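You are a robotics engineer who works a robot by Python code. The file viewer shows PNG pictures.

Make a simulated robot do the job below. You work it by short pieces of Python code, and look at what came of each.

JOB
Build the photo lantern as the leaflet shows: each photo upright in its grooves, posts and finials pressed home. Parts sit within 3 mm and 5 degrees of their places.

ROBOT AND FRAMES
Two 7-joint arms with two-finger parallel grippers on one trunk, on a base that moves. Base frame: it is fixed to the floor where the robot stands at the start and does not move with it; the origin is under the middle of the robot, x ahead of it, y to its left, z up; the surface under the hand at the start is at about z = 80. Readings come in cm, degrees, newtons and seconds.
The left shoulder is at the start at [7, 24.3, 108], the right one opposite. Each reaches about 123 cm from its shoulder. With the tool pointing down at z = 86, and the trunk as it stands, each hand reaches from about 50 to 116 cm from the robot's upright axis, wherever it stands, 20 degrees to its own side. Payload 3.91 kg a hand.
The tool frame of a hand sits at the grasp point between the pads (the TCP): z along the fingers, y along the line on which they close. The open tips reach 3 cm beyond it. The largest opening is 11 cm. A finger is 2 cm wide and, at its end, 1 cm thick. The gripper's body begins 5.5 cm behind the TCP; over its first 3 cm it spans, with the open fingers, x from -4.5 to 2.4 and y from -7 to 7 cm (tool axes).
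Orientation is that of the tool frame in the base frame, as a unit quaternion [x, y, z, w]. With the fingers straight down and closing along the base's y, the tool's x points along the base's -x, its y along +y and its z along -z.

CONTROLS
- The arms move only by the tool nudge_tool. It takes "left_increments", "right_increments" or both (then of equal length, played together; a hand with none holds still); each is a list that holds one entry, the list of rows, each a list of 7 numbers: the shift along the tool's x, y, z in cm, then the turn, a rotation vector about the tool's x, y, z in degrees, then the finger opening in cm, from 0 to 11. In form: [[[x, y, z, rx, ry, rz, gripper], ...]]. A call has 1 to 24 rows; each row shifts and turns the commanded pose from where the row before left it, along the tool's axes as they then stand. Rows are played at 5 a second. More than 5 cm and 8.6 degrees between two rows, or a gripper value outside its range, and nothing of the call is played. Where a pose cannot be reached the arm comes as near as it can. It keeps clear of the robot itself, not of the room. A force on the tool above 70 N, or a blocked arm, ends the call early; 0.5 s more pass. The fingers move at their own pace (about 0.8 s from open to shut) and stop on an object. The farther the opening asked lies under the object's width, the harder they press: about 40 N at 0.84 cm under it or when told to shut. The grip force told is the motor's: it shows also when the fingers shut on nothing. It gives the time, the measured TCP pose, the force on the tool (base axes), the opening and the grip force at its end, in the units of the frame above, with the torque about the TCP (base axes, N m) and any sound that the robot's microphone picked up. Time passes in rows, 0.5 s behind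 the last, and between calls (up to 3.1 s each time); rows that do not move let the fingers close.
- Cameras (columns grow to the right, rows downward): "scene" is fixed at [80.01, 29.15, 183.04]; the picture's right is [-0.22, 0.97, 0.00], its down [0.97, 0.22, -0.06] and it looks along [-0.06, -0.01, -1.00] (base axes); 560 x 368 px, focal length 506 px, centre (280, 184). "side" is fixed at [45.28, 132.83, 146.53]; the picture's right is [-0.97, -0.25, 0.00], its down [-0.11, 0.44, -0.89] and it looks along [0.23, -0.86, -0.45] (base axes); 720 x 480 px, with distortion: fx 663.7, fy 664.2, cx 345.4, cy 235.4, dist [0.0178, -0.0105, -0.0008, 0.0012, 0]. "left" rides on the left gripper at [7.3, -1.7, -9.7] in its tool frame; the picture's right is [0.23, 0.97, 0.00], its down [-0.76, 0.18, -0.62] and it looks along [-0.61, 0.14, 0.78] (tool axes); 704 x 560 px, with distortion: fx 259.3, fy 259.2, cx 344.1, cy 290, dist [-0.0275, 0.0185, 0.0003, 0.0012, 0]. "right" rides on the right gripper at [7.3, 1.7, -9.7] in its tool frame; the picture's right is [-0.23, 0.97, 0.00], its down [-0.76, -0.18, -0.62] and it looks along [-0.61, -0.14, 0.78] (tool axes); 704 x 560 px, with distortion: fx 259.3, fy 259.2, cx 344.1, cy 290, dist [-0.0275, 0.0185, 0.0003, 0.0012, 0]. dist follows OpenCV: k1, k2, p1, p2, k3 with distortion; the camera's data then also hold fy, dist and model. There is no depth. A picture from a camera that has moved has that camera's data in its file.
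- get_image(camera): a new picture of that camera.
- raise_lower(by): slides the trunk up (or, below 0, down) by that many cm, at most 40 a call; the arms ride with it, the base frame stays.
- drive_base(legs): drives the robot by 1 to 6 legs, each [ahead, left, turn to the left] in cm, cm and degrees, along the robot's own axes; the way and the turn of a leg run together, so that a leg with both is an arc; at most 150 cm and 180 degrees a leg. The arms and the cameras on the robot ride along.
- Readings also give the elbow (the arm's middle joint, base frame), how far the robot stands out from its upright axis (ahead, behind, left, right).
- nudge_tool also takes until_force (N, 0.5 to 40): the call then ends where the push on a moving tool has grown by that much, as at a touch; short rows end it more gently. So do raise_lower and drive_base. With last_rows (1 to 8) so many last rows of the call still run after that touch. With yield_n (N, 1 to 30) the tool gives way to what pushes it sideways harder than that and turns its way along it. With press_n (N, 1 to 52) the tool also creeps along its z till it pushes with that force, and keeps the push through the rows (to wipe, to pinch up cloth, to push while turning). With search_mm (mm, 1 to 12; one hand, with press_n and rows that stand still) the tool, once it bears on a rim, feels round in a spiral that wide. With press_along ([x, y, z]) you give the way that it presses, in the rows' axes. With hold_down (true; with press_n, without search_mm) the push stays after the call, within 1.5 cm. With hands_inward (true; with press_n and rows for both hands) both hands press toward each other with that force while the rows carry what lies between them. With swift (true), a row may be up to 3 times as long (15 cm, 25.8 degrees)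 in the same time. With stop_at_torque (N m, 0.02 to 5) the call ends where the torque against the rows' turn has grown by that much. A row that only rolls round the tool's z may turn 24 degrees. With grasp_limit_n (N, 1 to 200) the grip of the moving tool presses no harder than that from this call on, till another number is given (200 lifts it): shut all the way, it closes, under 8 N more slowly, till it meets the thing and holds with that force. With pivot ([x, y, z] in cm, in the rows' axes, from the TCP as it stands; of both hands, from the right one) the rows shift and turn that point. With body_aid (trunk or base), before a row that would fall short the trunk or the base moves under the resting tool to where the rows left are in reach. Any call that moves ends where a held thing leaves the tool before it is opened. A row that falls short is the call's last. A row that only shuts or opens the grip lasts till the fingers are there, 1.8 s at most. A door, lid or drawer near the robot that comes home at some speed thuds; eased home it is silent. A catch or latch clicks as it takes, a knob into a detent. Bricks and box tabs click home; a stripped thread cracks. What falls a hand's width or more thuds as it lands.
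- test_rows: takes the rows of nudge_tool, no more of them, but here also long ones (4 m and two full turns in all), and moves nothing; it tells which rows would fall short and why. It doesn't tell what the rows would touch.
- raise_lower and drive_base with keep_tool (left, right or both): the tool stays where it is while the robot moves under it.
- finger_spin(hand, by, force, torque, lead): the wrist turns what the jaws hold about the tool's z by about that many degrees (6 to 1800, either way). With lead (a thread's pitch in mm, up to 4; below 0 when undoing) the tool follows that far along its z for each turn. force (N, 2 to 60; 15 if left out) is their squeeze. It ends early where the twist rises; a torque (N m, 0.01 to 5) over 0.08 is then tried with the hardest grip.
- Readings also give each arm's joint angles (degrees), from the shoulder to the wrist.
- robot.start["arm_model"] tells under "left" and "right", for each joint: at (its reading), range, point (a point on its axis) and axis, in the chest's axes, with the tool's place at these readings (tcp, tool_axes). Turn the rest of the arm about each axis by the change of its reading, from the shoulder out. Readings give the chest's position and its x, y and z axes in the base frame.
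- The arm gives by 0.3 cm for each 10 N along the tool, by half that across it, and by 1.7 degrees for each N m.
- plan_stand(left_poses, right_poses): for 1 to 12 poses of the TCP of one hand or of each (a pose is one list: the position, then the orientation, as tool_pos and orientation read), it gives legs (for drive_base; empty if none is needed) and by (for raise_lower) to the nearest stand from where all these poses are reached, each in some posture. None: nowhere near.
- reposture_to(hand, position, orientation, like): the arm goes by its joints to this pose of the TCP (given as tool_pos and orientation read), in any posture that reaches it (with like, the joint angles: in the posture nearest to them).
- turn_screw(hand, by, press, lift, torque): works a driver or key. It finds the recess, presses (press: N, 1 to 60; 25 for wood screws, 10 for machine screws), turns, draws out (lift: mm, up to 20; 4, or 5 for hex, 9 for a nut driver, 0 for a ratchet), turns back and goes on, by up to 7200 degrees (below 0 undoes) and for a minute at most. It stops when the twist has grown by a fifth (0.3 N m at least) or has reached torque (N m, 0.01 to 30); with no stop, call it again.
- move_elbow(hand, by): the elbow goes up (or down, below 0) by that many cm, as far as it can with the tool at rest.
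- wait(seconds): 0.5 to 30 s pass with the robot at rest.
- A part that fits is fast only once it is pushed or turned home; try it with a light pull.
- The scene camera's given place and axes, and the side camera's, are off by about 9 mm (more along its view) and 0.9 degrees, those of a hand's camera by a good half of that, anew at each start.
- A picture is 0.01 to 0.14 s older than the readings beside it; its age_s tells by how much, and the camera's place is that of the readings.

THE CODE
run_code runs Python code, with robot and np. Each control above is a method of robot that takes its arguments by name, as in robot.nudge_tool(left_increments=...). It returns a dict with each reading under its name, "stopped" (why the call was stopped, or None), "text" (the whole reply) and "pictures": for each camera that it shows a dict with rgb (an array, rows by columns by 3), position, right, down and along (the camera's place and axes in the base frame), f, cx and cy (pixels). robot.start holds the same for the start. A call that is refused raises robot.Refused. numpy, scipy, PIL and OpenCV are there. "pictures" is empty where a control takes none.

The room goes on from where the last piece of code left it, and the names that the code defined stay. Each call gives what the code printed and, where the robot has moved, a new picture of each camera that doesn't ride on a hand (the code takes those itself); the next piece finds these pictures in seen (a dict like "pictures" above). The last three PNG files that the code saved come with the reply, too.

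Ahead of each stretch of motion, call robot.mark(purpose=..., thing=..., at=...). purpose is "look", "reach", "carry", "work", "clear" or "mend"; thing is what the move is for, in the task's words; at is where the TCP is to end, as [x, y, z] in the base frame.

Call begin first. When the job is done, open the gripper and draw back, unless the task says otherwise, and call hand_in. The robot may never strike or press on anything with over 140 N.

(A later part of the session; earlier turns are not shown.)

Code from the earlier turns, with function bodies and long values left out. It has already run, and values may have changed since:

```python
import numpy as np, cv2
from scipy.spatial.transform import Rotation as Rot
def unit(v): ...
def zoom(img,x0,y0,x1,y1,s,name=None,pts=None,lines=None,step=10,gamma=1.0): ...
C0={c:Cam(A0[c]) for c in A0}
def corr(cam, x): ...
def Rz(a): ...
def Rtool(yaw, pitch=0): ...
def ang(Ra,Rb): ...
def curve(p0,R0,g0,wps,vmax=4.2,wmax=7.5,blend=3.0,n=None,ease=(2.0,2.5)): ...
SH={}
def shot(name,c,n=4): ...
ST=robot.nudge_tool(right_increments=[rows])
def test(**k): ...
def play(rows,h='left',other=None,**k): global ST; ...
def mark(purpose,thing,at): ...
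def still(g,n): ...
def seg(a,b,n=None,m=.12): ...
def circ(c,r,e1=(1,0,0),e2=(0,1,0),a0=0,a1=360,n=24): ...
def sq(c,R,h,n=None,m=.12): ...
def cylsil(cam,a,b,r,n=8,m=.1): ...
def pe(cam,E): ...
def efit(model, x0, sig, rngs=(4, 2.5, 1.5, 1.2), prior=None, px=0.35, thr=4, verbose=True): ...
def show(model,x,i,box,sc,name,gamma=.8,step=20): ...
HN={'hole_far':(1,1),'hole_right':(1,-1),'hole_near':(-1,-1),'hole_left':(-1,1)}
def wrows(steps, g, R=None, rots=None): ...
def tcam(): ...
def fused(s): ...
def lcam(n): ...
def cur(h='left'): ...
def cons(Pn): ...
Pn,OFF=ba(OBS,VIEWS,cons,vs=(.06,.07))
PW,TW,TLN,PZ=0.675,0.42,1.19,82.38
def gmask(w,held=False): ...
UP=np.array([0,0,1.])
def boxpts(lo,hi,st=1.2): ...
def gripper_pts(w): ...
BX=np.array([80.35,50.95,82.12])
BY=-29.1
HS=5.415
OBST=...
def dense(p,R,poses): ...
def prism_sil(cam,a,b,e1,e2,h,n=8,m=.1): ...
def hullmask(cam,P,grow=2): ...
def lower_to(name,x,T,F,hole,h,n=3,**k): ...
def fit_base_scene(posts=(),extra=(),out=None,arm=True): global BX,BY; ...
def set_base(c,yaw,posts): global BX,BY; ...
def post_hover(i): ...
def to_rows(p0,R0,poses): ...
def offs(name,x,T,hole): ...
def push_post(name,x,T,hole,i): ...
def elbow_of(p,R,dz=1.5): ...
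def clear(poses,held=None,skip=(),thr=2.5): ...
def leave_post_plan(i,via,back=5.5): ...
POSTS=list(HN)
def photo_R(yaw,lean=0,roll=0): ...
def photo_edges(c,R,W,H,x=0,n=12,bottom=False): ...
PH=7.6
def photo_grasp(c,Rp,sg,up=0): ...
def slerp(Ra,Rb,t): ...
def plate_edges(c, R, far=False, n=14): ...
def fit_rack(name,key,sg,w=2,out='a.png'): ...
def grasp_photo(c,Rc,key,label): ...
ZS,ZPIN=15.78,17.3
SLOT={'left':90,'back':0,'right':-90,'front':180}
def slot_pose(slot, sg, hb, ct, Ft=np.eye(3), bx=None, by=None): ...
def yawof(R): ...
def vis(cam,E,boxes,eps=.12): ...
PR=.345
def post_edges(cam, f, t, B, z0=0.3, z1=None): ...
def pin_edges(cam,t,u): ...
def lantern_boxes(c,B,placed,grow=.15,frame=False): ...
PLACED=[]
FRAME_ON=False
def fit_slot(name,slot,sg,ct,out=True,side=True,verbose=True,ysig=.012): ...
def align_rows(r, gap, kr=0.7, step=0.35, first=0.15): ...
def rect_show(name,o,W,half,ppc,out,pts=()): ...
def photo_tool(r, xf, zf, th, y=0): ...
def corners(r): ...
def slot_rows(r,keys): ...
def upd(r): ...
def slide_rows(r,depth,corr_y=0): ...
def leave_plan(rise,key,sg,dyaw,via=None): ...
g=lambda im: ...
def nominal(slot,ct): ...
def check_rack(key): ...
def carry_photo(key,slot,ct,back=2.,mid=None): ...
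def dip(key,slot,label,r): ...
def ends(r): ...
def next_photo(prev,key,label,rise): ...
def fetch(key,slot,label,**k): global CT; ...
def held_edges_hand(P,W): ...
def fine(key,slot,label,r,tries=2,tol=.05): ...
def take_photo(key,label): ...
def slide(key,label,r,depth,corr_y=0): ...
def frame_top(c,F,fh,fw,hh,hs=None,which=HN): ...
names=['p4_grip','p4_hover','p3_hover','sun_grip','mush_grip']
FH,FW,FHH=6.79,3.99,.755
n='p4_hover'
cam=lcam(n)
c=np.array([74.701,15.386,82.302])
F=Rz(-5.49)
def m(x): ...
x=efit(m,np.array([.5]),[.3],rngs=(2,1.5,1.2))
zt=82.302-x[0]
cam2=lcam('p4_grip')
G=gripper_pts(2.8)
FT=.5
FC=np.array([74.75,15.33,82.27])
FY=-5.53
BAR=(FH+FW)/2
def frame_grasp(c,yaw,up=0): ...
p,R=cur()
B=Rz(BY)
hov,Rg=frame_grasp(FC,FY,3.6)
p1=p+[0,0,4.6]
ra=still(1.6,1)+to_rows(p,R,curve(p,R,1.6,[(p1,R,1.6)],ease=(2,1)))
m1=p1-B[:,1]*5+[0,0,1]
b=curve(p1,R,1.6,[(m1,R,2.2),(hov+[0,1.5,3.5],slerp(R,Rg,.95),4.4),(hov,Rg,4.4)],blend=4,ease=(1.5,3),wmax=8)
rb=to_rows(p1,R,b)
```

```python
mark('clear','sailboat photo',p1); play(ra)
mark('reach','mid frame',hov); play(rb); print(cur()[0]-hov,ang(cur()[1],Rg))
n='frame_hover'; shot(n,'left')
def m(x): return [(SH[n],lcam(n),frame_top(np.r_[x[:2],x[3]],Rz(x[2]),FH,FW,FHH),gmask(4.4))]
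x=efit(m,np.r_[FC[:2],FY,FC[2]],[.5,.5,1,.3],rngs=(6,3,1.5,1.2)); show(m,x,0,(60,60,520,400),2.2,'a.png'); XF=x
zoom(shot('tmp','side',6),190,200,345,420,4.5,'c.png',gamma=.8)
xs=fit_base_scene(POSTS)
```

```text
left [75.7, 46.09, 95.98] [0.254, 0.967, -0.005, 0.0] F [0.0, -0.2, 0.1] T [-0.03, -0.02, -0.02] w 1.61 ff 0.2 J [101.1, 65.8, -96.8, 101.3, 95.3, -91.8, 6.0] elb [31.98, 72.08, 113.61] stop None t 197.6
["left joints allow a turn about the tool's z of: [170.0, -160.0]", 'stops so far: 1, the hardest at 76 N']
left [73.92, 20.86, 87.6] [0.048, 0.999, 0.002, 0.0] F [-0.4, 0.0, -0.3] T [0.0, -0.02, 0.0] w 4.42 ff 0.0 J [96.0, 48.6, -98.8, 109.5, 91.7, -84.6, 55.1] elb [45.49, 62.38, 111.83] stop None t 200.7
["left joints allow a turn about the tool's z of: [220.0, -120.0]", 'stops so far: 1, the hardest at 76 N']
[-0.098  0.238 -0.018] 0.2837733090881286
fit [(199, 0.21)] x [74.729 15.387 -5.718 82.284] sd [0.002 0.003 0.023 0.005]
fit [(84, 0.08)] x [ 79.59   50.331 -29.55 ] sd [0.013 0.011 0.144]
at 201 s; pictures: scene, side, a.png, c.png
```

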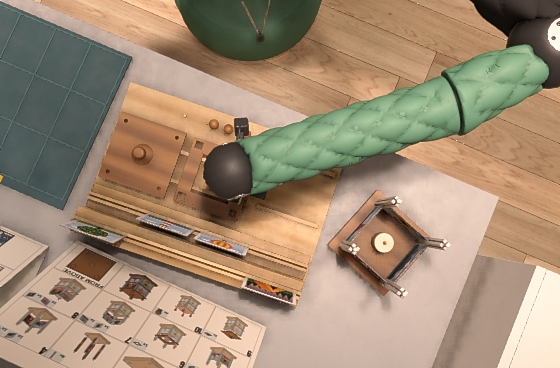

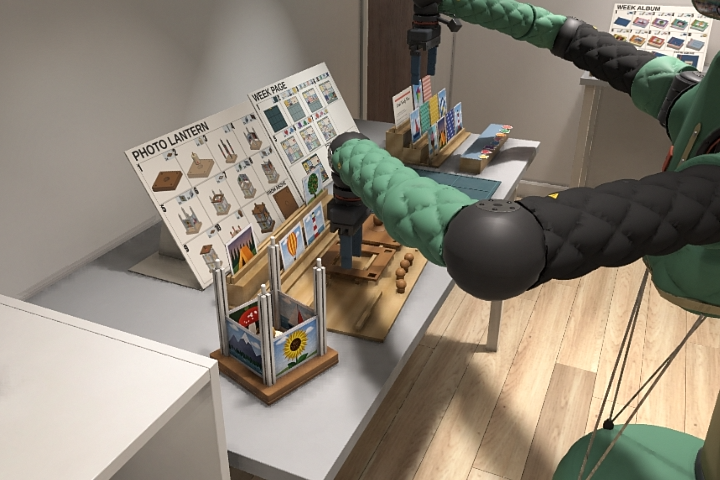

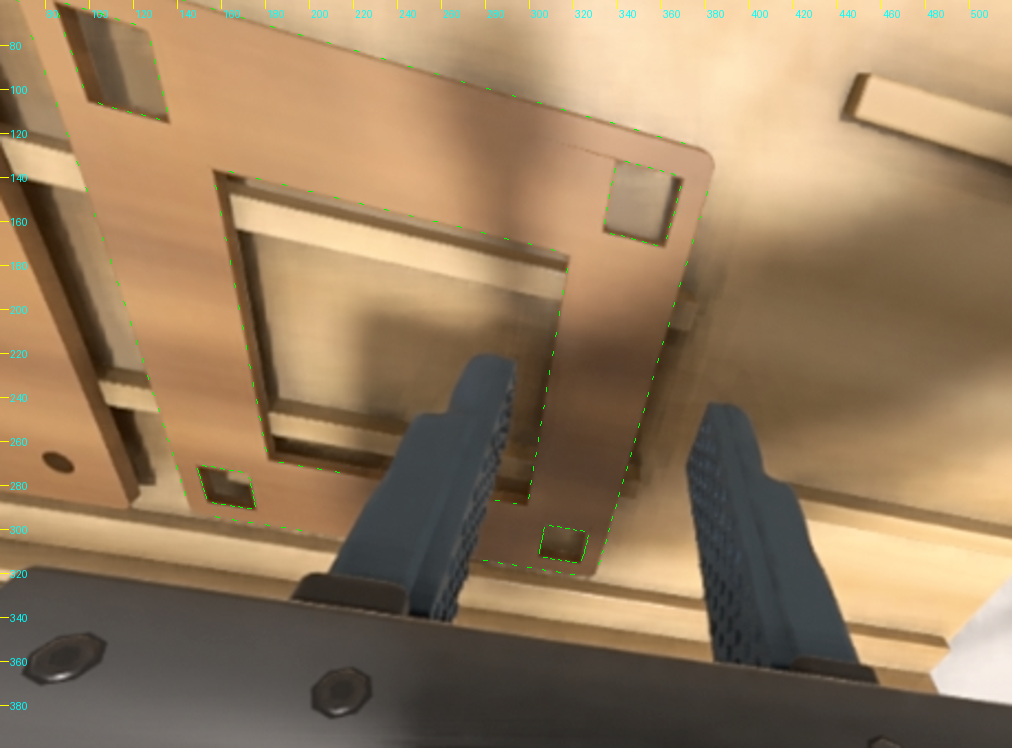

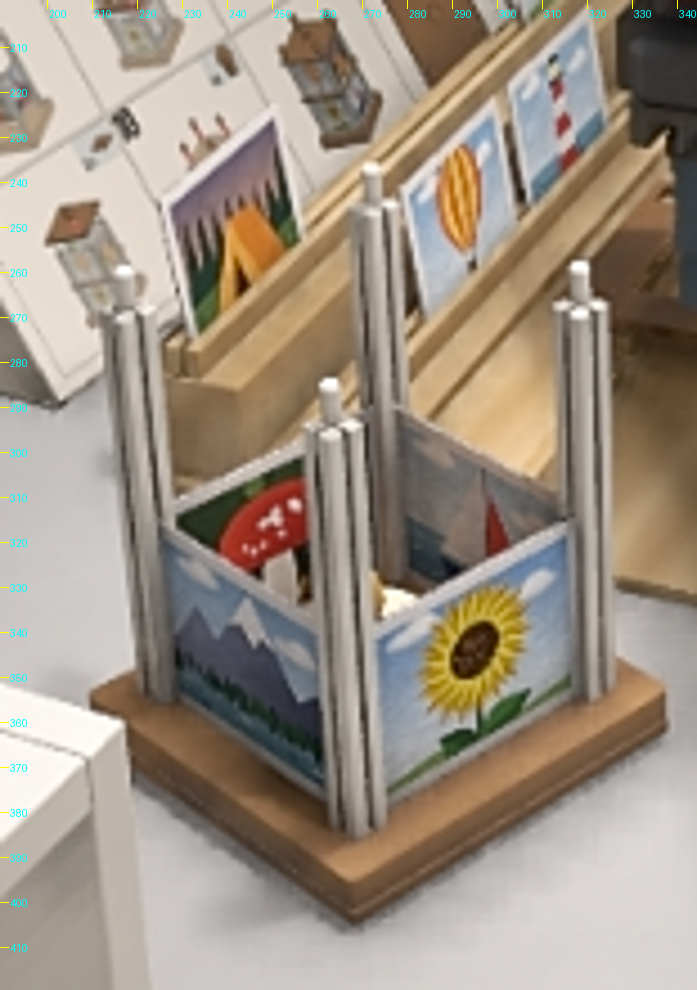

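```python
set_base([xs[0]+.1,xs[1]+.02,82.18],xs[2],POSTS)
p,R=cur(); q,Rg=frame_grasp(np.r_[XF[:2],XF[3]],XF[2]); d=q-p; print(d)
rows=wrows([[d[0],d[1],-.9],[0,0,-1.2],[0,0,-.9],[0,0,d[2]+3.0]],4.4,R)
mark('reach','mid frame',q); play(rows,until_force=5)
if ST['stopped'] is None:
    play(still(0,1)); shot('frame_grip','left')
    def fit_held_frame(n,x0,out='a.png'):
        tc=tcam()
        def m(x): return [(SH[n],tc,frame_top(x[:3],Rot.from_rotvec(np.radians(x[3:6])).as_matrix(),FH,FW,FHH),gmask(2.8))]
        x=efit(m,x0,[.5,.5,.5,2,2,2],rngs=(6,3,1.5,1.2)); show(m,x,0,(0,0,480,380),2.2,out); return x
    XH=fit_held_frame('frame_grip',np.array([-1,-BAR,1.73,0,0,0]))
```

```text
[ 0.095 -0.18  -3.568]
left [73.95, 20.53, 83.96] [0.048, 0.999, 0.002, -0.001] F [-0.3, 0.5, -0.2] T [-0.01, 0.02, 0.0] w 4.42 ff 0.1 J [93.3, 48.1, -99.5, 109.2, 89.3, -82.7, 55.5] elb [45.85, 61.94, 110.37] stop None t 202.5
["left joints allow a turn about the tool's z of: [220.0, -110.0]", 'stops so far: 1, the hardest at 76 N']
left [73.97, 20.57, 83.94] [0.048, 0.999, 0.0, -0.001] F [-0.8, 0.2, 0.0] T [0.02, 0.03, 0.0] w 2.68 ff 40.3 J [93.2, 48.2, -99.3, 109.1, 89.4, -82.4, 55.3] elb [45.58, 62.01, 110.14] stop None t 203.4
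["left joints allow a turn about the tool's z of: [220.0, -110.0]", 'stops so far: 1, the hardest at 76 N']
fit [(145, 0.33)] x [-1.053 -5.403  1.544  0.094 -0.169  0.155] sd [0.002 0.004 0.006 0.068 0.045 0.027]
at 203 s; pictures: scene, side, a.png
```

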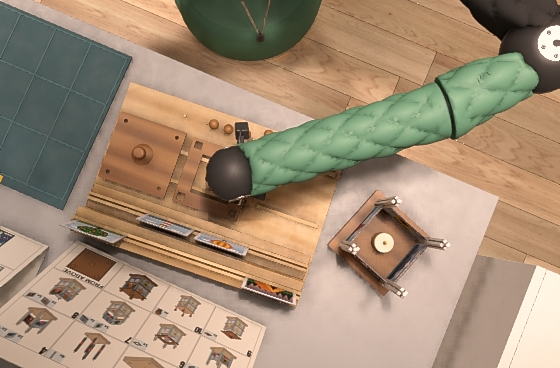

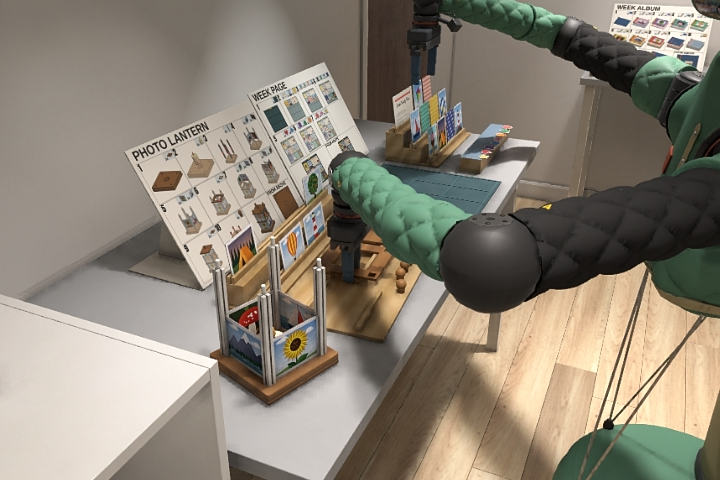

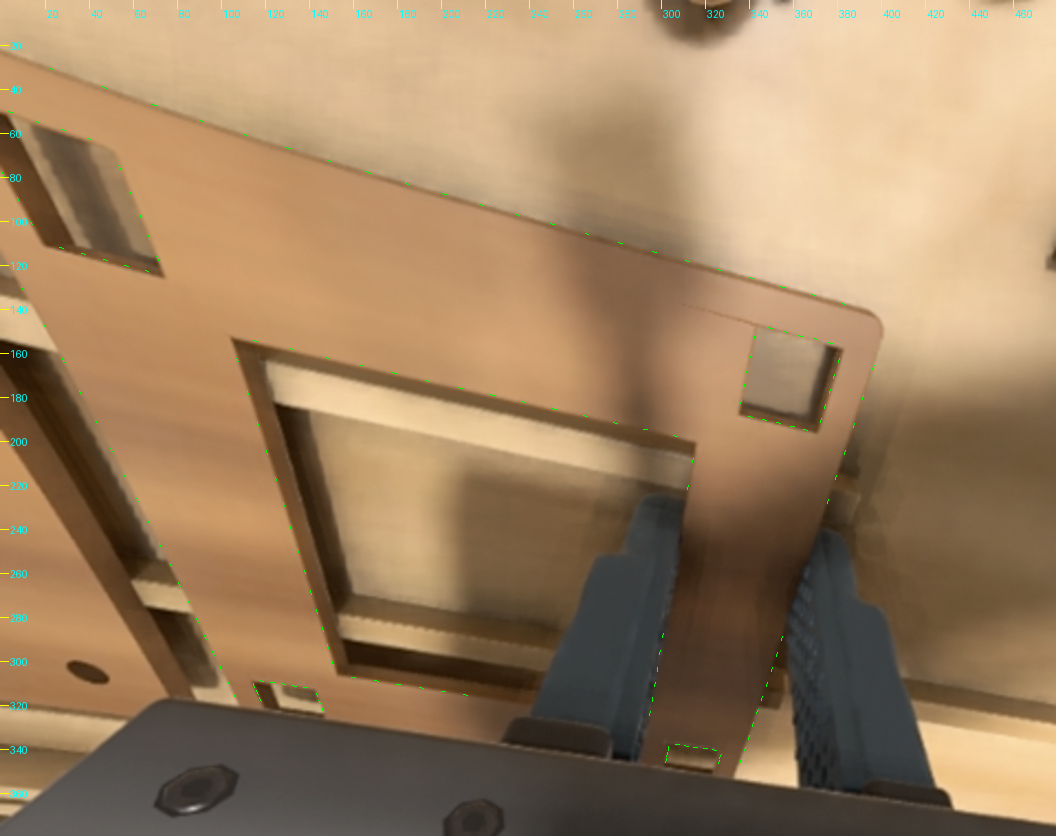

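```python
XH0=XH.copy(); XH0[2]=1.65
def frame_tool(c,B,zb,xh):
    # TCP pose that puts the held frame level, its underside zb over the base top
    Ft=Rot.from_rotvec(np.radians(xh[3:6])).as_matrix(); Wd=B@np.diag([-1.,1,-1]); R=Wd@Ft.T
    return c+B[:,2]*(zb+FT)-R@xh[:3],R
p,R=cur(); B=Rz(BY); xh=XH0*[1,1,1,0,0,1]
q,Rq=frame_tool(BX,B,ZPIN+.9,xh)
wps=[(p+[0,0,4],R,0),(np.r_[p[:2]+[0,7],q[2]+1.5],slerp(R,Rq,.35),0),(q+[0,0,2],Rq,0),(q,Rq,0)]
b=curve(p,R,0,wps,blend=5,ease=(3,3.5),vmax=4)
FP=boxpts([xh[0]-FH,xh[1]-FH,xh[2]],[xh[0]+FH,xh[1]+FH,xh[2]+FT],12)
best=clear(dense(p,R,b),held=(FP,2.8),skip=('tray','parts')); rows=to_rows(p,R,b); print(len(rows),q)
print(np.round([x[0] for x in b],1)); test(left=rows)
```

```text
clearances {('held', 'rack1'): (1.72, 0), ('fing', 'hole_right'): (2.22, 19), ('held', 'hole_far'): (1.25, 31), ('held', 'hole_left'): (1.25, 31), ('held', 'hole_right'): (1.25, 31), ('held', 'hole_near'): (1.25, 31)} of 32
16 [ 81.425  55.576 102.53 ]
[[ 74.2  20.7  84.9]
 [ 74.2  20.8  86.8]
 [ 74.2  21.7  90. ]
 [ 74.2  23.5  94.3]
 [ 74.2  25.1  98. ]
 [ 74.3  26.8 101.4]
 [ 74.7  29.4 103.5]
 [ 75.5  32.9 104.1]
 [ 76.5  36.8 104.2]
 [ 77.5  40.6 104.3]
 [ 78.5  44.5 104.3]
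 [ 79.5  48.4 104.4]
 [ 80.7  52.9 104.4]
 [ 81.4  55.3 104. ]
 [ 81.4  55.6 103.2]
 [ 81.4  55.6 102.5]]
every row is in reach
at 203 s; pictures: scene, side
```

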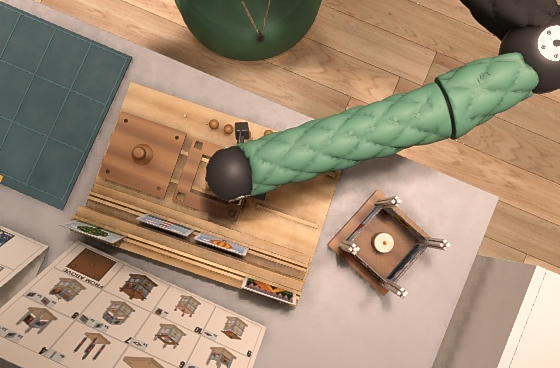

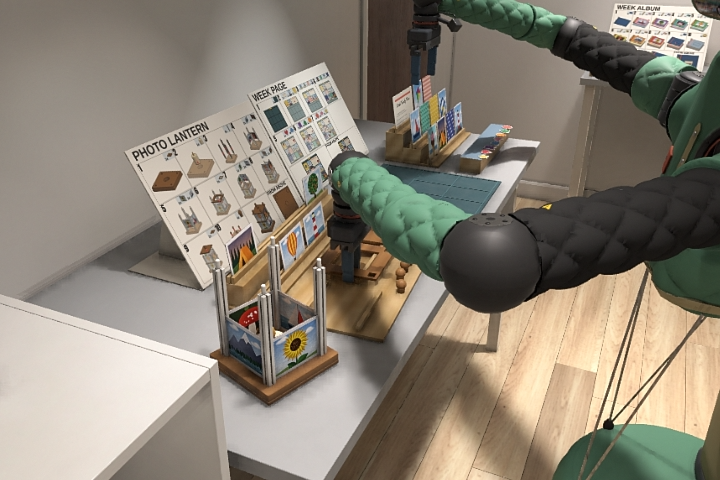

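```python
q,Rq=frame_tool(BX,B,ZPIN+1.3,xh)
wps=[(p+[0,0,4],R,0),(np.r_[p[:2]+[0,7],q[2]+1.3],slerp(R,Rq,.35),0),(q+[0,0,1.8],Rq,0),(q,Rq,0)]
rows=to_rows(p,R,curve(p,R,0,wps,blend=5,ease=(3,3.5),vmax=4))
mark('carry','mid frame',q); play(rows); print(cur()[0]-q,ang(cur()[1],Rq))
shot('frame_over','left'); shot('frame_over_sd','side',6)
zoom(SH['frame_over'],0,0,480,380,2.3,'a.png',gamma=.8,step=20)
zoom(SH['frame_over_sd'],185,190,345,340,6,'c.png',gamma=.8)
```

```text
left [81.49, 55.36, 102.97] [0.256, 0.967, -0.001, 0.0] F [0.4, 0.2, 0.2] T [0.03, -0.01, 0.01] w 2.68 ff 40.0 J [104.2, 63.6, -94.0, 86.2, 95.6, -98.6, -6.9] elb [33.38, 71.13, 114.74] stop None t 207.7
["left joints allow a turn about the tool's z of: [160.0, -180.0]", 'stops so far: 1, the hardest at 76 N']
[ 0.193 -0.104  0.055] 0.2686132720618915
at 208 s; pictures: scene, side, a.png, c.png
```

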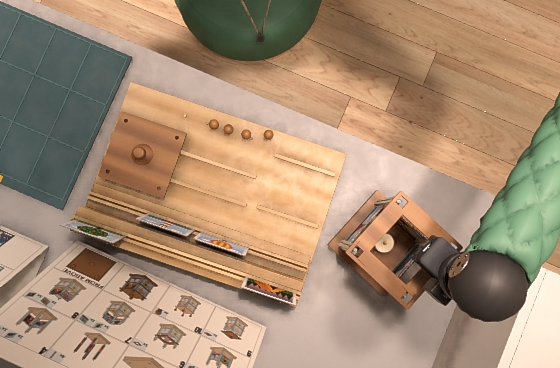

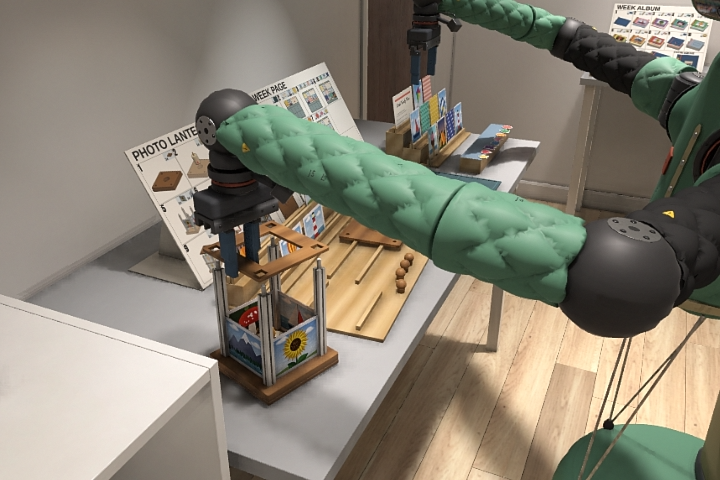

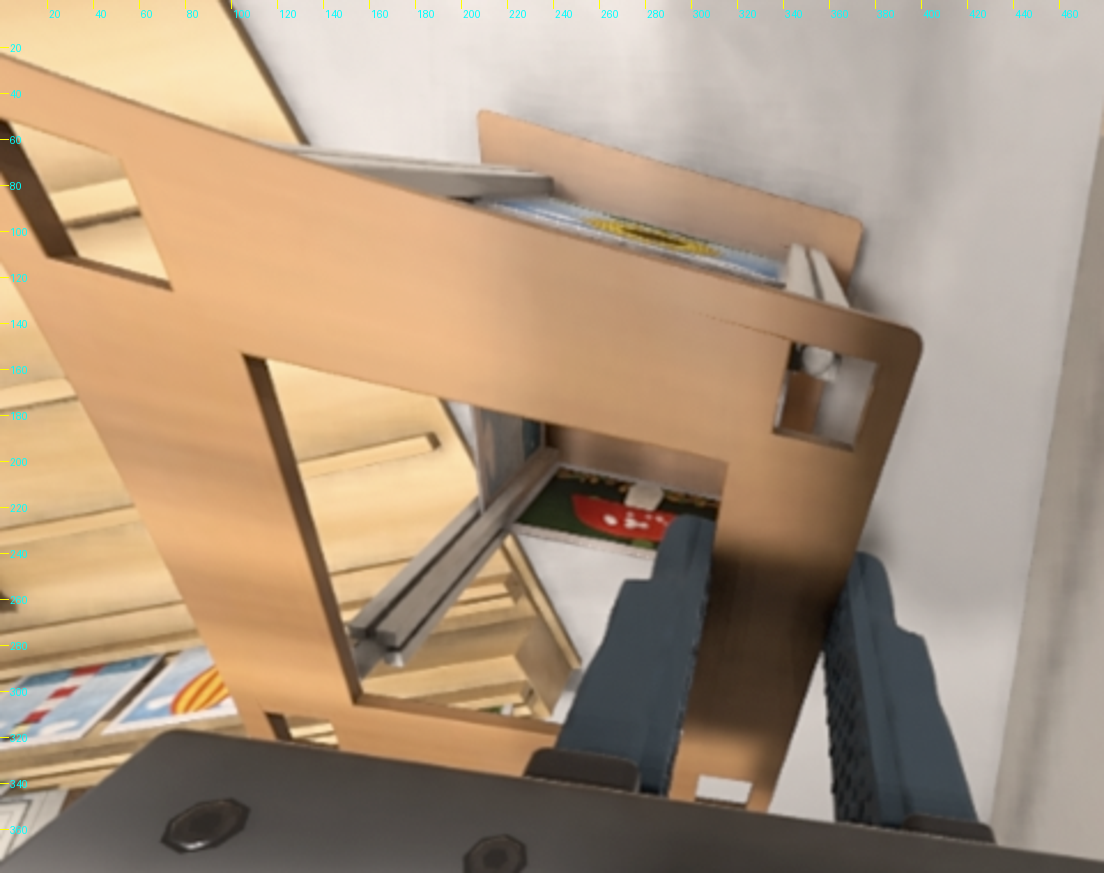

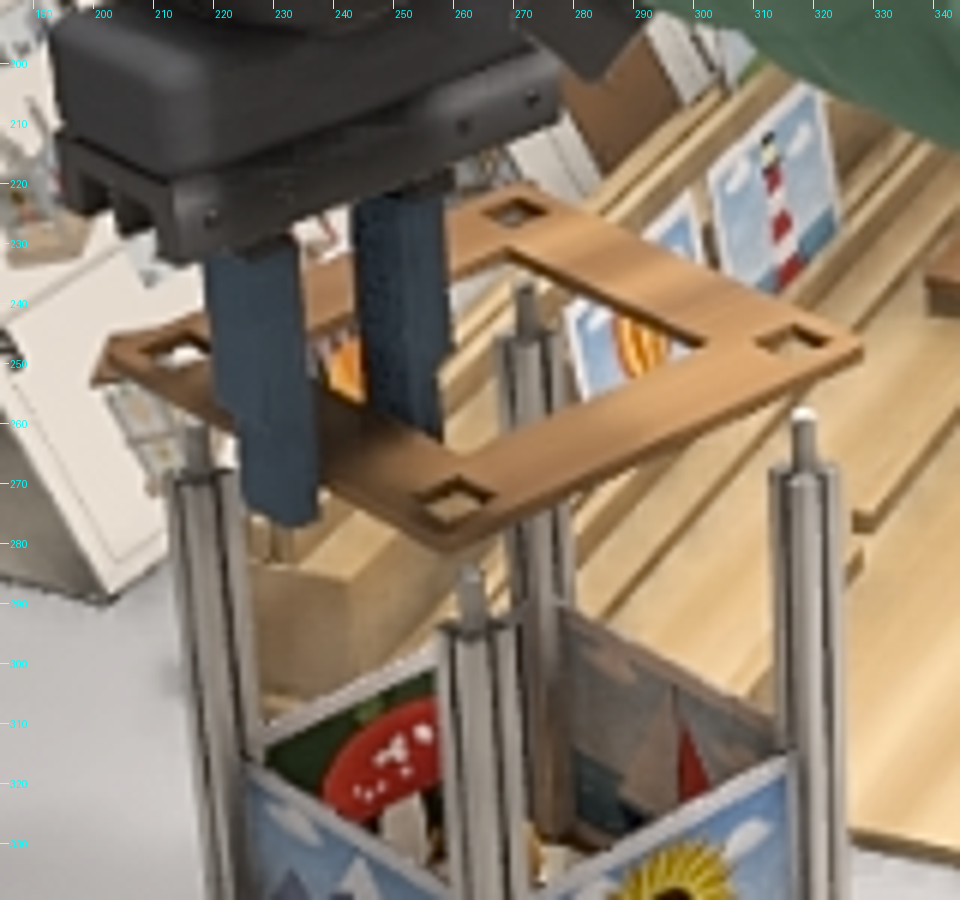

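```python
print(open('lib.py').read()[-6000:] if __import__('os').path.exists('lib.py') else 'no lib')
import dis
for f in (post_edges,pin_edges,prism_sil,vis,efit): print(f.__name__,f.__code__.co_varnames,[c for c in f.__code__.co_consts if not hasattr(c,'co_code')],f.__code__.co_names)
print(PW,PR,ZS,ZPIN)
```

```text
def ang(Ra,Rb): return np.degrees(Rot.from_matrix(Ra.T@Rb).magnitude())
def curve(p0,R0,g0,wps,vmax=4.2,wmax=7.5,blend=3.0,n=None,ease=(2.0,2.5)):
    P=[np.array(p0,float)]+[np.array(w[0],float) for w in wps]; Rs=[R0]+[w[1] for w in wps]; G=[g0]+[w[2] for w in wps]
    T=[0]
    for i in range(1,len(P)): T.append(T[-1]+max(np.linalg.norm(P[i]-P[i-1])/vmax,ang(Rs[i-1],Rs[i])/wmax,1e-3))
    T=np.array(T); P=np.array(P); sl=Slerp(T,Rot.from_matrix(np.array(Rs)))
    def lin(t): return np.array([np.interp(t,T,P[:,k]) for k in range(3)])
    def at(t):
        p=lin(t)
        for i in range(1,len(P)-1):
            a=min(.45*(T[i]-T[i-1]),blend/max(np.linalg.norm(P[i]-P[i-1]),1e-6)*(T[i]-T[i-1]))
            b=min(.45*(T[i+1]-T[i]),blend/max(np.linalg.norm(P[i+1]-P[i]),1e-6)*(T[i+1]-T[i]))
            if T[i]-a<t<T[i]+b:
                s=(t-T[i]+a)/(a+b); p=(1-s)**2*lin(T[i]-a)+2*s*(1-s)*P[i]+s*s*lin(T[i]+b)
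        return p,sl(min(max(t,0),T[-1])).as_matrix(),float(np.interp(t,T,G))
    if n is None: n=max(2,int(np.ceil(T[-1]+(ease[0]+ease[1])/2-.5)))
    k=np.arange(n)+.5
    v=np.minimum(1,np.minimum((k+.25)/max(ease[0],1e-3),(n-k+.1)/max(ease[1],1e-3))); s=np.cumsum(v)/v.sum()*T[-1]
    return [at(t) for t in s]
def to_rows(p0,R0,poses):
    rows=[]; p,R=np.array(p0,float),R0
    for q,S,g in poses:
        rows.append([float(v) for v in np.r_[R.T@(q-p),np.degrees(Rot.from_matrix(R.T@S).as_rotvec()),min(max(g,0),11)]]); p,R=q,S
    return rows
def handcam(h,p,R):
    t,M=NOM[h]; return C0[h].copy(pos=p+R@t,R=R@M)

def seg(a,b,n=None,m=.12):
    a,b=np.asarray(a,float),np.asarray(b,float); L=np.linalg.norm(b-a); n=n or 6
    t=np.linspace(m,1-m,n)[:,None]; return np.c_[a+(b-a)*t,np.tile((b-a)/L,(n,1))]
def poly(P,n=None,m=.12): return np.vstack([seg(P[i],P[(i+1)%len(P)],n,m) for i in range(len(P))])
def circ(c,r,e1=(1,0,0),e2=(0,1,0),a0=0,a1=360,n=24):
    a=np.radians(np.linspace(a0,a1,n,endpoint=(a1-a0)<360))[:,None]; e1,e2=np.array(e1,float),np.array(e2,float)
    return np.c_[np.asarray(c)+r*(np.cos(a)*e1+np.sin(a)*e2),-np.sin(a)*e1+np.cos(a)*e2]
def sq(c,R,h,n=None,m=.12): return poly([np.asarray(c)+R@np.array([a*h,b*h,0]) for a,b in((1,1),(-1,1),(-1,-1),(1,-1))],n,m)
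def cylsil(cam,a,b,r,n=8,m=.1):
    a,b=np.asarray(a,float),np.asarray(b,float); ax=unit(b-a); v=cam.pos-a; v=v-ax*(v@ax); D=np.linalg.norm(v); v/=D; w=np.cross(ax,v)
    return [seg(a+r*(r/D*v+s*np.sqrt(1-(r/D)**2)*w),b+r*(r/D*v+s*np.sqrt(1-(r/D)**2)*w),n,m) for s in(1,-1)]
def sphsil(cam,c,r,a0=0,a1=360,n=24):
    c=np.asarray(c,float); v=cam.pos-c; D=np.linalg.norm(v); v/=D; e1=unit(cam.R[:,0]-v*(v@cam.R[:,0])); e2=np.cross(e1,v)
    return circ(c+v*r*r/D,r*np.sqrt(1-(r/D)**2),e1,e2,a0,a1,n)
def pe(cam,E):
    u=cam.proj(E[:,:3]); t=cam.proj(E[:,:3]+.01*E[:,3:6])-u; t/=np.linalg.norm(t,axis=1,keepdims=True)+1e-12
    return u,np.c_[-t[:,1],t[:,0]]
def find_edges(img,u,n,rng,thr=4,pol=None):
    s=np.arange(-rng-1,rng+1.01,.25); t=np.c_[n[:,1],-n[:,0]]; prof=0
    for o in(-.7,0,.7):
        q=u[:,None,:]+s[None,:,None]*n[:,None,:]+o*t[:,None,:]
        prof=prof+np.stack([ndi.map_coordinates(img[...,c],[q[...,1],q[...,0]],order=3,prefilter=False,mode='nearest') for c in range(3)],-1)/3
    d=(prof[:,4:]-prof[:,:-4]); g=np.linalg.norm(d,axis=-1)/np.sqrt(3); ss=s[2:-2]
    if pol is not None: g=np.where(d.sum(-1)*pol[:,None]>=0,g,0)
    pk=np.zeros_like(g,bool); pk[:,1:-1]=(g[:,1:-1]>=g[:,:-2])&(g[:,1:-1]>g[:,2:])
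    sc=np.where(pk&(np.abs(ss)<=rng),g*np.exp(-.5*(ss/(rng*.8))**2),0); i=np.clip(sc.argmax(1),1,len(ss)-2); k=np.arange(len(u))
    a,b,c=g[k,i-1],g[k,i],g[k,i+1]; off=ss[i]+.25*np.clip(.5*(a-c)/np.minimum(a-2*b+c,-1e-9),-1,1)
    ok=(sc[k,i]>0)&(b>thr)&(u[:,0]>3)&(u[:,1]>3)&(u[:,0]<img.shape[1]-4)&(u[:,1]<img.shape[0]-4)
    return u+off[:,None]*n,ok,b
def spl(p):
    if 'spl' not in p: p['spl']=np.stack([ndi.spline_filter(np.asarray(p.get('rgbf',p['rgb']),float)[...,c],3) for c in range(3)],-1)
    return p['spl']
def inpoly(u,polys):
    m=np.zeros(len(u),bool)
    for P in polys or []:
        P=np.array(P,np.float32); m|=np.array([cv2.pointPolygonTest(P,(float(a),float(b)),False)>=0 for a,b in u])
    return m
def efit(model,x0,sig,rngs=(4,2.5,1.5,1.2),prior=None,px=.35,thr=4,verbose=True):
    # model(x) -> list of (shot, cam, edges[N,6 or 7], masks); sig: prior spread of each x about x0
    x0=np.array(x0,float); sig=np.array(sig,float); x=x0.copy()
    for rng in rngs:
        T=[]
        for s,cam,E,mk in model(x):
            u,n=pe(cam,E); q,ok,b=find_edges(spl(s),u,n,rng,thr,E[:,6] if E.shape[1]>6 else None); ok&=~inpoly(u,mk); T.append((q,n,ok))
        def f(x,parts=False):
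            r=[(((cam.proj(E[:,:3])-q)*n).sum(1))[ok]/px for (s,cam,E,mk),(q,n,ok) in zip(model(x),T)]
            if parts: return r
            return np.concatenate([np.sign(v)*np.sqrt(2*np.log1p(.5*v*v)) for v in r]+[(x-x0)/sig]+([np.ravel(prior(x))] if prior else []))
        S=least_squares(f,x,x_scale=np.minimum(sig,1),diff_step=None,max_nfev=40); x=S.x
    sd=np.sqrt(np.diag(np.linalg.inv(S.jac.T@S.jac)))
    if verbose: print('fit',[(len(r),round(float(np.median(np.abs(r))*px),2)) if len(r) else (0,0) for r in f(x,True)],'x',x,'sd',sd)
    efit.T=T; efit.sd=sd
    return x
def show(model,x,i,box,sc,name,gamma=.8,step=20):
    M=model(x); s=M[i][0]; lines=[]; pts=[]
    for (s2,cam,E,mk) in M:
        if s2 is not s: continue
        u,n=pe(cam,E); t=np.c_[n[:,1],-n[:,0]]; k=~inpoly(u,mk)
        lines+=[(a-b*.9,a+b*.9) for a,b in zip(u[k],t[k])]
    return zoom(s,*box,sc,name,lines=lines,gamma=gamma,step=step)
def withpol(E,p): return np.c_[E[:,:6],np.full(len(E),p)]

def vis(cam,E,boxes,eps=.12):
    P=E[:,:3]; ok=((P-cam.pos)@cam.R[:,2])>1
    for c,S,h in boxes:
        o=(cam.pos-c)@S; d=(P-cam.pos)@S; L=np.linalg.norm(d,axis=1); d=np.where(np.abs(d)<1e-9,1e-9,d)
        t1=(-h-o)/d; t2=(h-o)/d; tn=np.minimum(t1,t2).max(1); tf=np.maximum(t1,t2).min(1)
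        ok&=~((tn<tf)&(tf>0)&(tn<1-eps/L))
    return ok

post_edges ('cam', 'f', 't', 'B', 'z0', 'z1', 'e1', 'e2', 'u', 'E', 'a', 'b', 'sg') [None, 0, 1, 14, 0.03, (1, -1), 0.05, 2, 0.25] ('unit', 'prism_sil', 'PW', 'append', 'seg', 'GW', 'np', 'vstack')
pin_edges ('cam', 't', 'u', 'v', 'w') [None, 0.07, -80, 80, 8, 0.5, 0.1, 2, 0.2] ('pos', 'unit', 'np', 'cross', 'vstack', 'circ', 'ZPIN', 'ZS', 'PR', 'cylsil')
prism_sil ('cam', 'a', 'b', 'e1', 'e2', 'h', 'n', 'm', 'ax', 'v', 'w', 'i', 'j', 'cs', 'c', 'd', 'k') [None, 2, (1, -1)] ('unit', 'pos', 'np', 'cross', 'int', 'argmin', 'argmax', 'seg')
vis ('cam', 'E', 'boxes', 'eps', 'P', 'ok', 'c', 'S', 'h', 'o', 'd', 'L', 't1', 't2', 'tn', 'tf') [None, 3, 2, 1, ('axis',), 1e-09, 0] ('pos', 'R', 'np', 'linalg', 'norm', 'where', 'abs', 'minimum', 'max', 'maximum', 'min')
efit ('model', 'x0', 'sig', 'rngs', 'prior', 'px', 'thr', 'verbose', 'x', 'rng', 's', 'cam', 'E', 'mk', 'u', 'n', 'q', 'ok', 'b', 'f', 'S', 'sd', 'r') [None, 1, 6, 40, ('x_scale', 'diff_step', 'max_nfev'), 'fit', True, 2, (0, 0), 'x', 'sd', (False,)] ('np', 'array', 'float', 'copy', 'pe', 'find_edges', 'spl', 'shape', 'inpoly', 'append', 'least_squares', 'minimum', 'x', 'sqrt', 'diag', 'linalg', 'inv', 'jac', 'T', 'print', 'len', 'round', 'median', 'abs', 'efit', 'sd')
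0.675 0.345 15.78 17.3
at 208 s; pictures: none, as the robot has not moved
```

```python
def RV(v): return Rot.from_rotvec(np.radians(v)).as_matrix()
def plate_solid(Q,grow,fh=None,fw=None,hh=None,rnd=False):
    fh=FH if fh is None else fh; fw=FW if fw is None else fw; hh=FHH if hh is None else hh
    a=np.abs(Q[...,:2]); hole=(np.linalg.norm(a-HS,axis=-1) if rnd else np.abs(a-HS).max(-1))<hh-grow
    return (a.max(-1)<fh+grow)&(a.max(-1)>fw-grow)&~hole
def plate_vis(cam,E,c,F,th,grow=.07,**k):
    # c: centre of the top face, F[:,2] points down through the plate
    o=(cam.pos-c)@F; P=(E[:,:3]-c)@F; ok=np.ones(len(P),bool)
    for z in np.linspace(0,th,6):
        t=(z-o[2])/(P[:,2]-o[2]); Q=o+(P-o)*t[:,None]; ok&=~((t<1-1e-3)&plate_solid(Q,grow,**k))
    return ok
def frame_edges(c,F,bias=0):
    T=[sq(c,F,FH+bias,24,.06),sq(c,F,FW-bias,14,.05)]+[sq(c+F@np.array([a*HS,b*HS,0]),F,FHH-bias,6,.15) for a,b in HN.values()]
    T=np.vstack(T); Bt=T.copy(); Bt[:,:3]+=F[:,2]*FT; return np.vstack([T,Bt])
def frame_sel(cam,E,c,F):
    n=len(E)//2; u,nn=pe(cam,E); sep=np.abs(((u[n:]-u[:n])*nn[:n]).sum(1))
    wall=plate_vis(cam,E[n:],c,F,FT*.9,grow=-.004)
    return np.r_[~wall|(sep>2.2),wall&(sep>1.0)]
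def lantern_edges(cam,c,B,off,bias=0,z0=.3):
    E=[];lab=[]
    for i,(k,(a,b)) in enumerate(HN.items()):
        f=c+B@np.array([a*HS,b*HS,0]); t=c+B@np.array([a*HS+off[2*i],b*HS+off[2*i+1],ZS]); u=unit(t-f)
        e=np.vstack(prism_sil(cam,f+u*z0,t,B[:,0],B[:,1],PW+bias,30,.02)); E.append(e); lab+=[k]*len(e)
        e=np.vstack([circ(t+u*(ZPIN-ZS-.05),PR+bias,unit(np.cross(np.cross(u,t-cam.pos),u)),unit(np.cross(u,t-cam.pos)),-80,80,8)]+cylsil(cam,t+u*.1,t+u*(ZPIN-ZS-.1),PR+bias,4,.15)); E.append(e); lab+=[k+'pin']*len(e)
    e=sq(c,B,7.47,16,.06); E.append(e); lab+=['base']*len(e)
    return np.vstack(E),np.array(lab)
def lantern_sel(cam,E,lab,c,B):
    bx=lantern_boxes(c,B,PLACED,grow=.1,frame=FRAME_ON); ok=np.ones(len(E),bool)
    for k in set(lab):
        i=lab==k; ok[i]=vis(cam,E[i],[b for kk,v in bx.items() if kk!=k and not(k.endswith('pin') and kk==k[:-3]) for b in v])
    i=lab=='base'; out=((E[i,:3]-c)@B)[:,:2]; nrm=np.where(np.abs(out)>7.4,np.sign(out),0); v=((cam.pos-E[i,:3])@B)[:,:2]
    ok[i]&=((nrm*v).sum(1)<0)|(np.linalg.norm(v,axis=1).mean()>40)
    return ok
def side_cam(d=np.zeros(3)):
    c=corr(C0['side'],OFF['side']); return c.copy(pos=c.pos+np.array([.2,-.3,-.08])+d)
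def fit_frame(n,xh,out=True,side=True):
    p,R=fused(SH[n]); cam=lcam(n); sd=SH.get(n+'_sd') if side else None
    x0=np.r_[BX[:2],82.18,BY,0,0,xh,np.zeros(8),0,0,0,0,0]; sig=np.r_[.5,.5,.15,1.5,.25,.25,.1,.1,.15,1,1,1,np.full(8,.02),.3,.3,.3,.015,.015]
    def geo(x): return x[:3],RV([x[4],x[5],0])@Rz(x[3]),p+R@x[6:9],R@RV(x[9:12])
    x=x0.copy()
    for rg in((5,3,2),(1.5,1.2,1)):
        c,B,fc,F=geo(x); S={}
        for key,cm in(('h',cam),('s',side_cam(x[20:23]))):
            E,lab=lantern_edges(cm,c,B,x[12:20]); Ef=frame_edges(fc,F)
            S[key]=(lantern_sel(cm,E,lab,c,B)&plate_vis(cm,E,fc,F,FT,.1 if key=='h' else .2),frame_sel(cm,Ef,fc,F)&vis(cm,Ef,[b for k,v in lantern_boxes(c,B,[],grow=.08).items() for b in v]))
        smk=[hullmask(side_cam(x[20:23]),p+P@R.T,2) for P in(boxpts([-1,1.3,-6],[1,3,3],3),boxpts([-1,-3,-6],[1,-1.3,3],3),boxpts([-4.5,-7,-12],[2.6,7,-5.3],3))]
        def m(x):
            c,B,fc,F=geo(x); M=[(SH[n],cam,lantern_edges(cam,c,B,x[12:20],x[23])[0][S['h'][0]],gmask(2.8)),(SH[n],cam,frame_edges(fc,F,x[24])[S['h'][1]],gmask(2.8))]
            if sd is not None:
                cm=side_cam(x[20:23]); M+=[(sd,cm,lantern_edges(cm,c,B,x[12:20])[0][S['s'][0]],smk),(sd,cm,frame_edges(fc,F)[S['s'][1]],smk)]
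            return M
        x=efit(m,x,np.full(len(x),50.),rngs=rg,prior=lambda x:(x-x0)/sig,verbose=rg[0]<2)
    c,B,fc,F=geo(x); D={}
    for i,(k,(a,b)) in enumerate(HN.items()):
        t=c+B@np.array([a*HS+x[12+2*i],b*HS+x[13+2*i],ZS]); h=fc+F@np.array([-a*HS,b*HS,FT]); D[k]=B.T@(t-h); print(k,'post - hole',D[k])
    if out:
        show(m,x,0,(0,20,440,370),2.5,'a.png'); show(m,x,0,(320,110,410,210),10,'b.png',step=10)
        if sd is not None: show(m,x,2,(185,190,345,340),6,'c.png',step=10)
    return dict(x=x,D=D,p=p,R=R,c=c,B=B,fc=fc,F=F,xh=x[6:12],m=m)
FRAME_ON=False
rf=fit_frame('frame_over',XH0)
```

```text
fit [(102, 0.17), (219, 0.22), (255, 0.21), (269, 0.16)] x [ 79.658  50.231  81.96  -29.492  -0.068  -0.067  -1.103  -5.399   1.578   0.504  -0.118   0.162   0.01    0.024  -0.011  -0.002   0.001  -0.011
  -0.018  -0.003  -0.211   0.373   0.171  -0.005  -0.006] sd [0.009 0.01  0.02  0.056 0.066 0.053 0.002 0.003 0.004 0.039 0.028 0.018 0.018 0.016 0.017 0.016 0.014 0.016 0.016 0.014 0.022 0.054 0.03  0.003
 0.001]
hole_far post - hole [-0.267 -0.052 -3.127]
hole_right post - hole [-0.228 -0.079 -3.235]
hole_near post - hole [-0.217 -0.147 -3.225]
hole_left post - hole [-0.295 -0.139 -3.117]
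at 208 s; pictures: a.png, b.png, c.png
```

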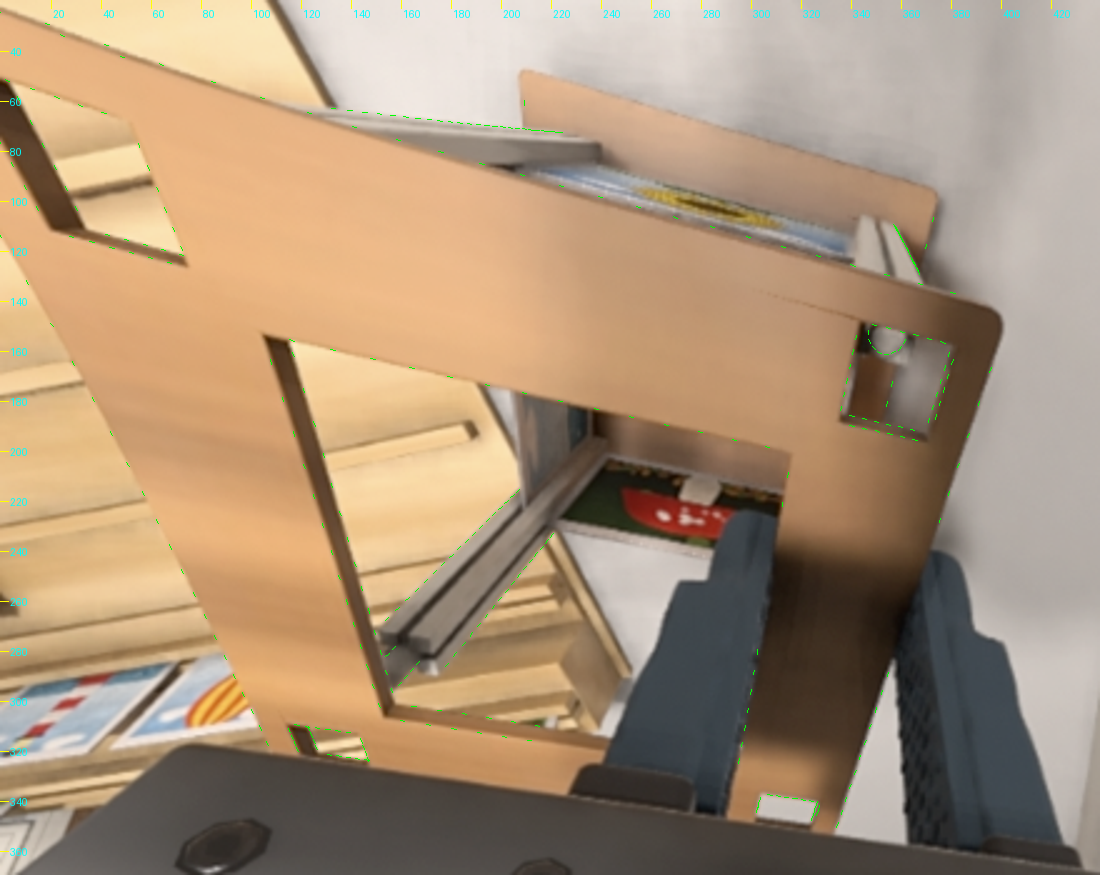

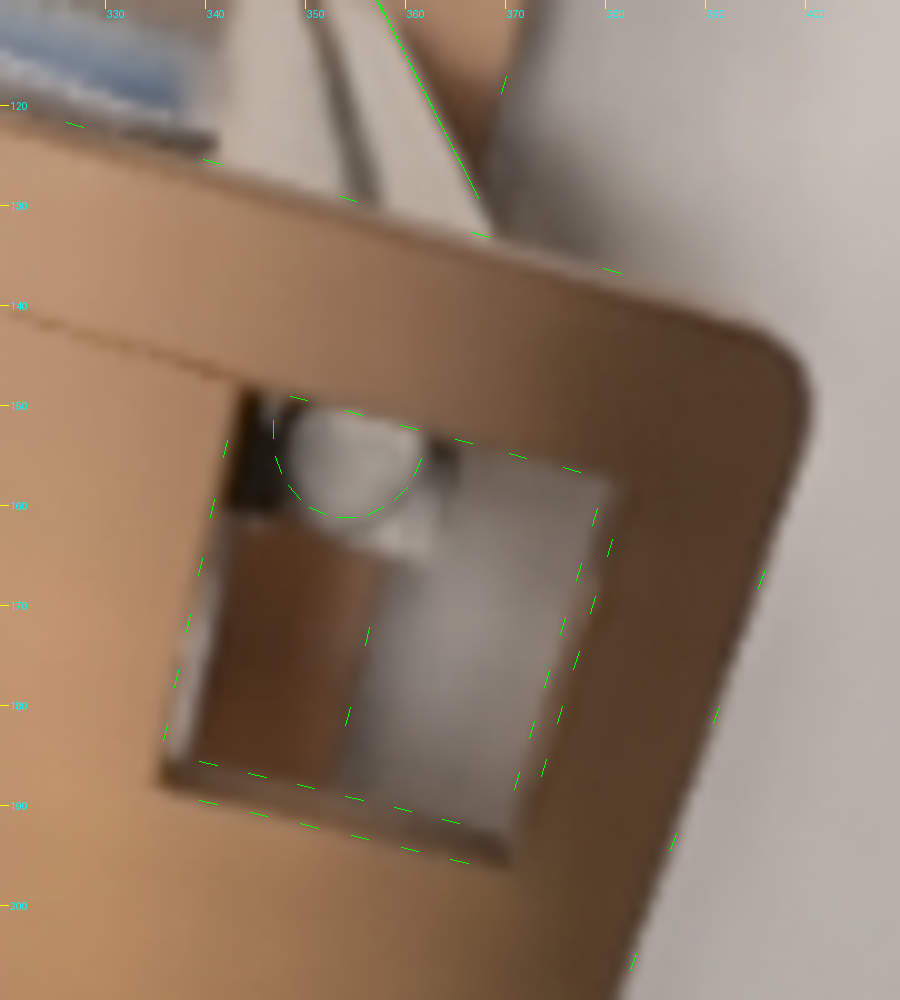

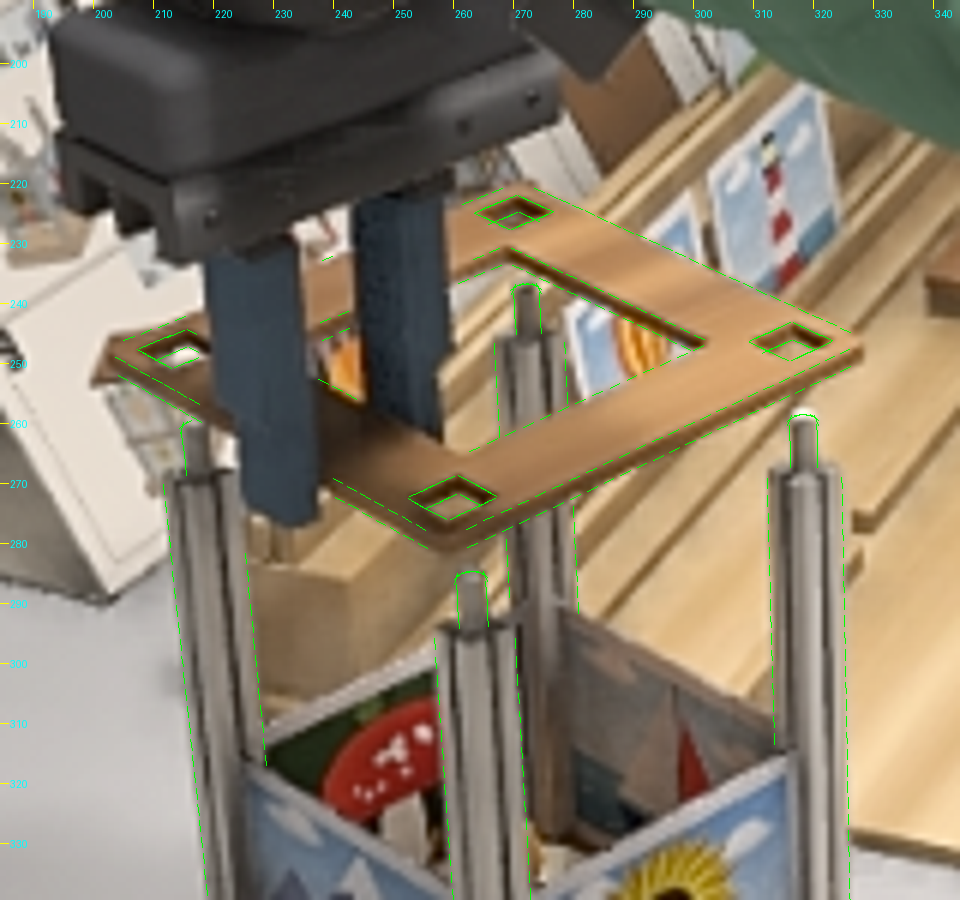

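```python
def rprism(cam,a,b,e1,e2,h,rc,n,m):
    ax=unit(b-a); v=cam.pos-a; v=unit(v-ax*(v@ax)); w=np.cross(ax,v); E=[]
    for s,e in zip((0,1),prism_sil(cam,a,b,e1,e2,h-rc,n,m)):
        q=e[0,:3]; vv=cam.pos-q; vv=unit(vv-ax*(vv@ax)); ww=np.cross(ax,vv); ww*=np.sign(ww@(q-a)); e=e.copy(); e[:,:3]+=ww*rc; E.append(e)
    return E
RC=.12
def lantern_edges(cam,c,B,off,bias=0,z0=.3,rc=None):
    E=[];lab=[]; rc=RC if rc is None else rc
    for i,(k,(a,b)) in enumerate(HN.items()):
        f=c+B@np.array([a*HS,b*HS,0]); t=c+B@np.array([a*HS+off[2*i],b*HS+off[2*i+1],ZS]); u=unit(t-f)
        e=np.vstack(rprism(cam,f+u*z0,t,B[:,0],B[:,1],PW+bias,rc,30,.02)); E.append(e); lab+=[k]*len(e)
        e=pin_edges(cam,t,u); E.append(e); lab+=[k+'pin']*len(e)
    e=sq(c,B,7.47,16,.06); E.append(e); lab+=['base']*len(e)
    return np.vstack(E),np.array(lab)
for RC in (0,.1,.2):
    print('RC',RC); rf=fit_frame('frame_over',XH0,out=RC==.1)
```

```text
RC 0
fit [(98, 0.17), (220, 0.23), (242, 0.21), (269, 0.16)] x [ 79.679  50.233  81.951 -29.474  -0.042  -0.149  -1.103  -5.399   1.578   0.507  -0.118   0.163   0.01    0.026  -0.009  -0.008  -0.005  -0.005
  -0.012   0.001  -0.21    0.389   0.179  -0.002  -0.005] sd [0.009 0.01  0.019 0.058 0.067 0.054 0.002 0.003 0.004 0.039 0.028 0.018 0.018 0.016 0.017 0.016 0.014 0.016 0.016 0.015 0.022 0.053 0.029 0.004
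 0.001]
hole_far post - hole [-0.271 -0.059 -3.124]
hole_right post - hole [-0.227 -0.093 -3.244]
hole_near post - hole [-0.223 -0.154 -3.245]
hole_left post - hole [-0.293 -0.147 -3.124]
RC 0.1
fit [(97, 0.15), (220, 0.23), (242, 0.29), (270, 0.16)] x [ 79.675  50.239  81.941 -29.534  -0.007  -0.135  -1.103  -5.398   1.579   0.521  -0.116   0.166  -0.005   0.002  -0.005  -0.001   0.021   0.004
  -0.026   0.002  -0.221   0.448   0.21    0.022  -0.005] sd [0.009 0.01  0.019 0.06  0.068 0.055 0.002 0.003 0.004 0.039 0.028 0.018 0.019 0.017 0.017 0.016 0.014 0.016 0.016 0.015 0.022 0.054 0.03  0.004
 0.001]
hole_far post - hole [-0.278 -0.094 -3.132]
hole_right post - hole [-0.225 -0.097 -3.26 ]
hole_near post - hole [-0.199 -0.145 -3.255]
hole_left post - hole [-0.298 -0.146 -3.128]
RC 0.2
fit [(81, 0.17), (220, 0.25), (237, 0.34), (271, 0.16)] x [ 79.692  50.35   81.984 -29.157  -0.057  -0.401  -1.104  -5.395   1.581   0.577  -0.132   0.176  -0.025  -0.029   0.015   0.023  -0.009   0.022
   0.001  -0.007  -0.292   0.685   0.336  -0.022  -0.006] sd [0.01  0.012 0.018 0.067 0.067 0.059 0.002 0.003 0.004 0.04  0.029 0.018 0.018 0.017 0.017 0.016 0.014 0.017 0.017 0.015 0.022 0.054 0.03  0.005
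 0.001]
hole_far post - hole [-0.458 -0.012 -3.05 ]
hole_right post - hole [-0.294  0.039 -3.204]
hole_near post - hole [-0.319 -0.088 -3.245]
hole_left post - hole [-0.433 -0.115 -3.09 ]
at 208 s; pictures: a.png, b.png, c.png
```

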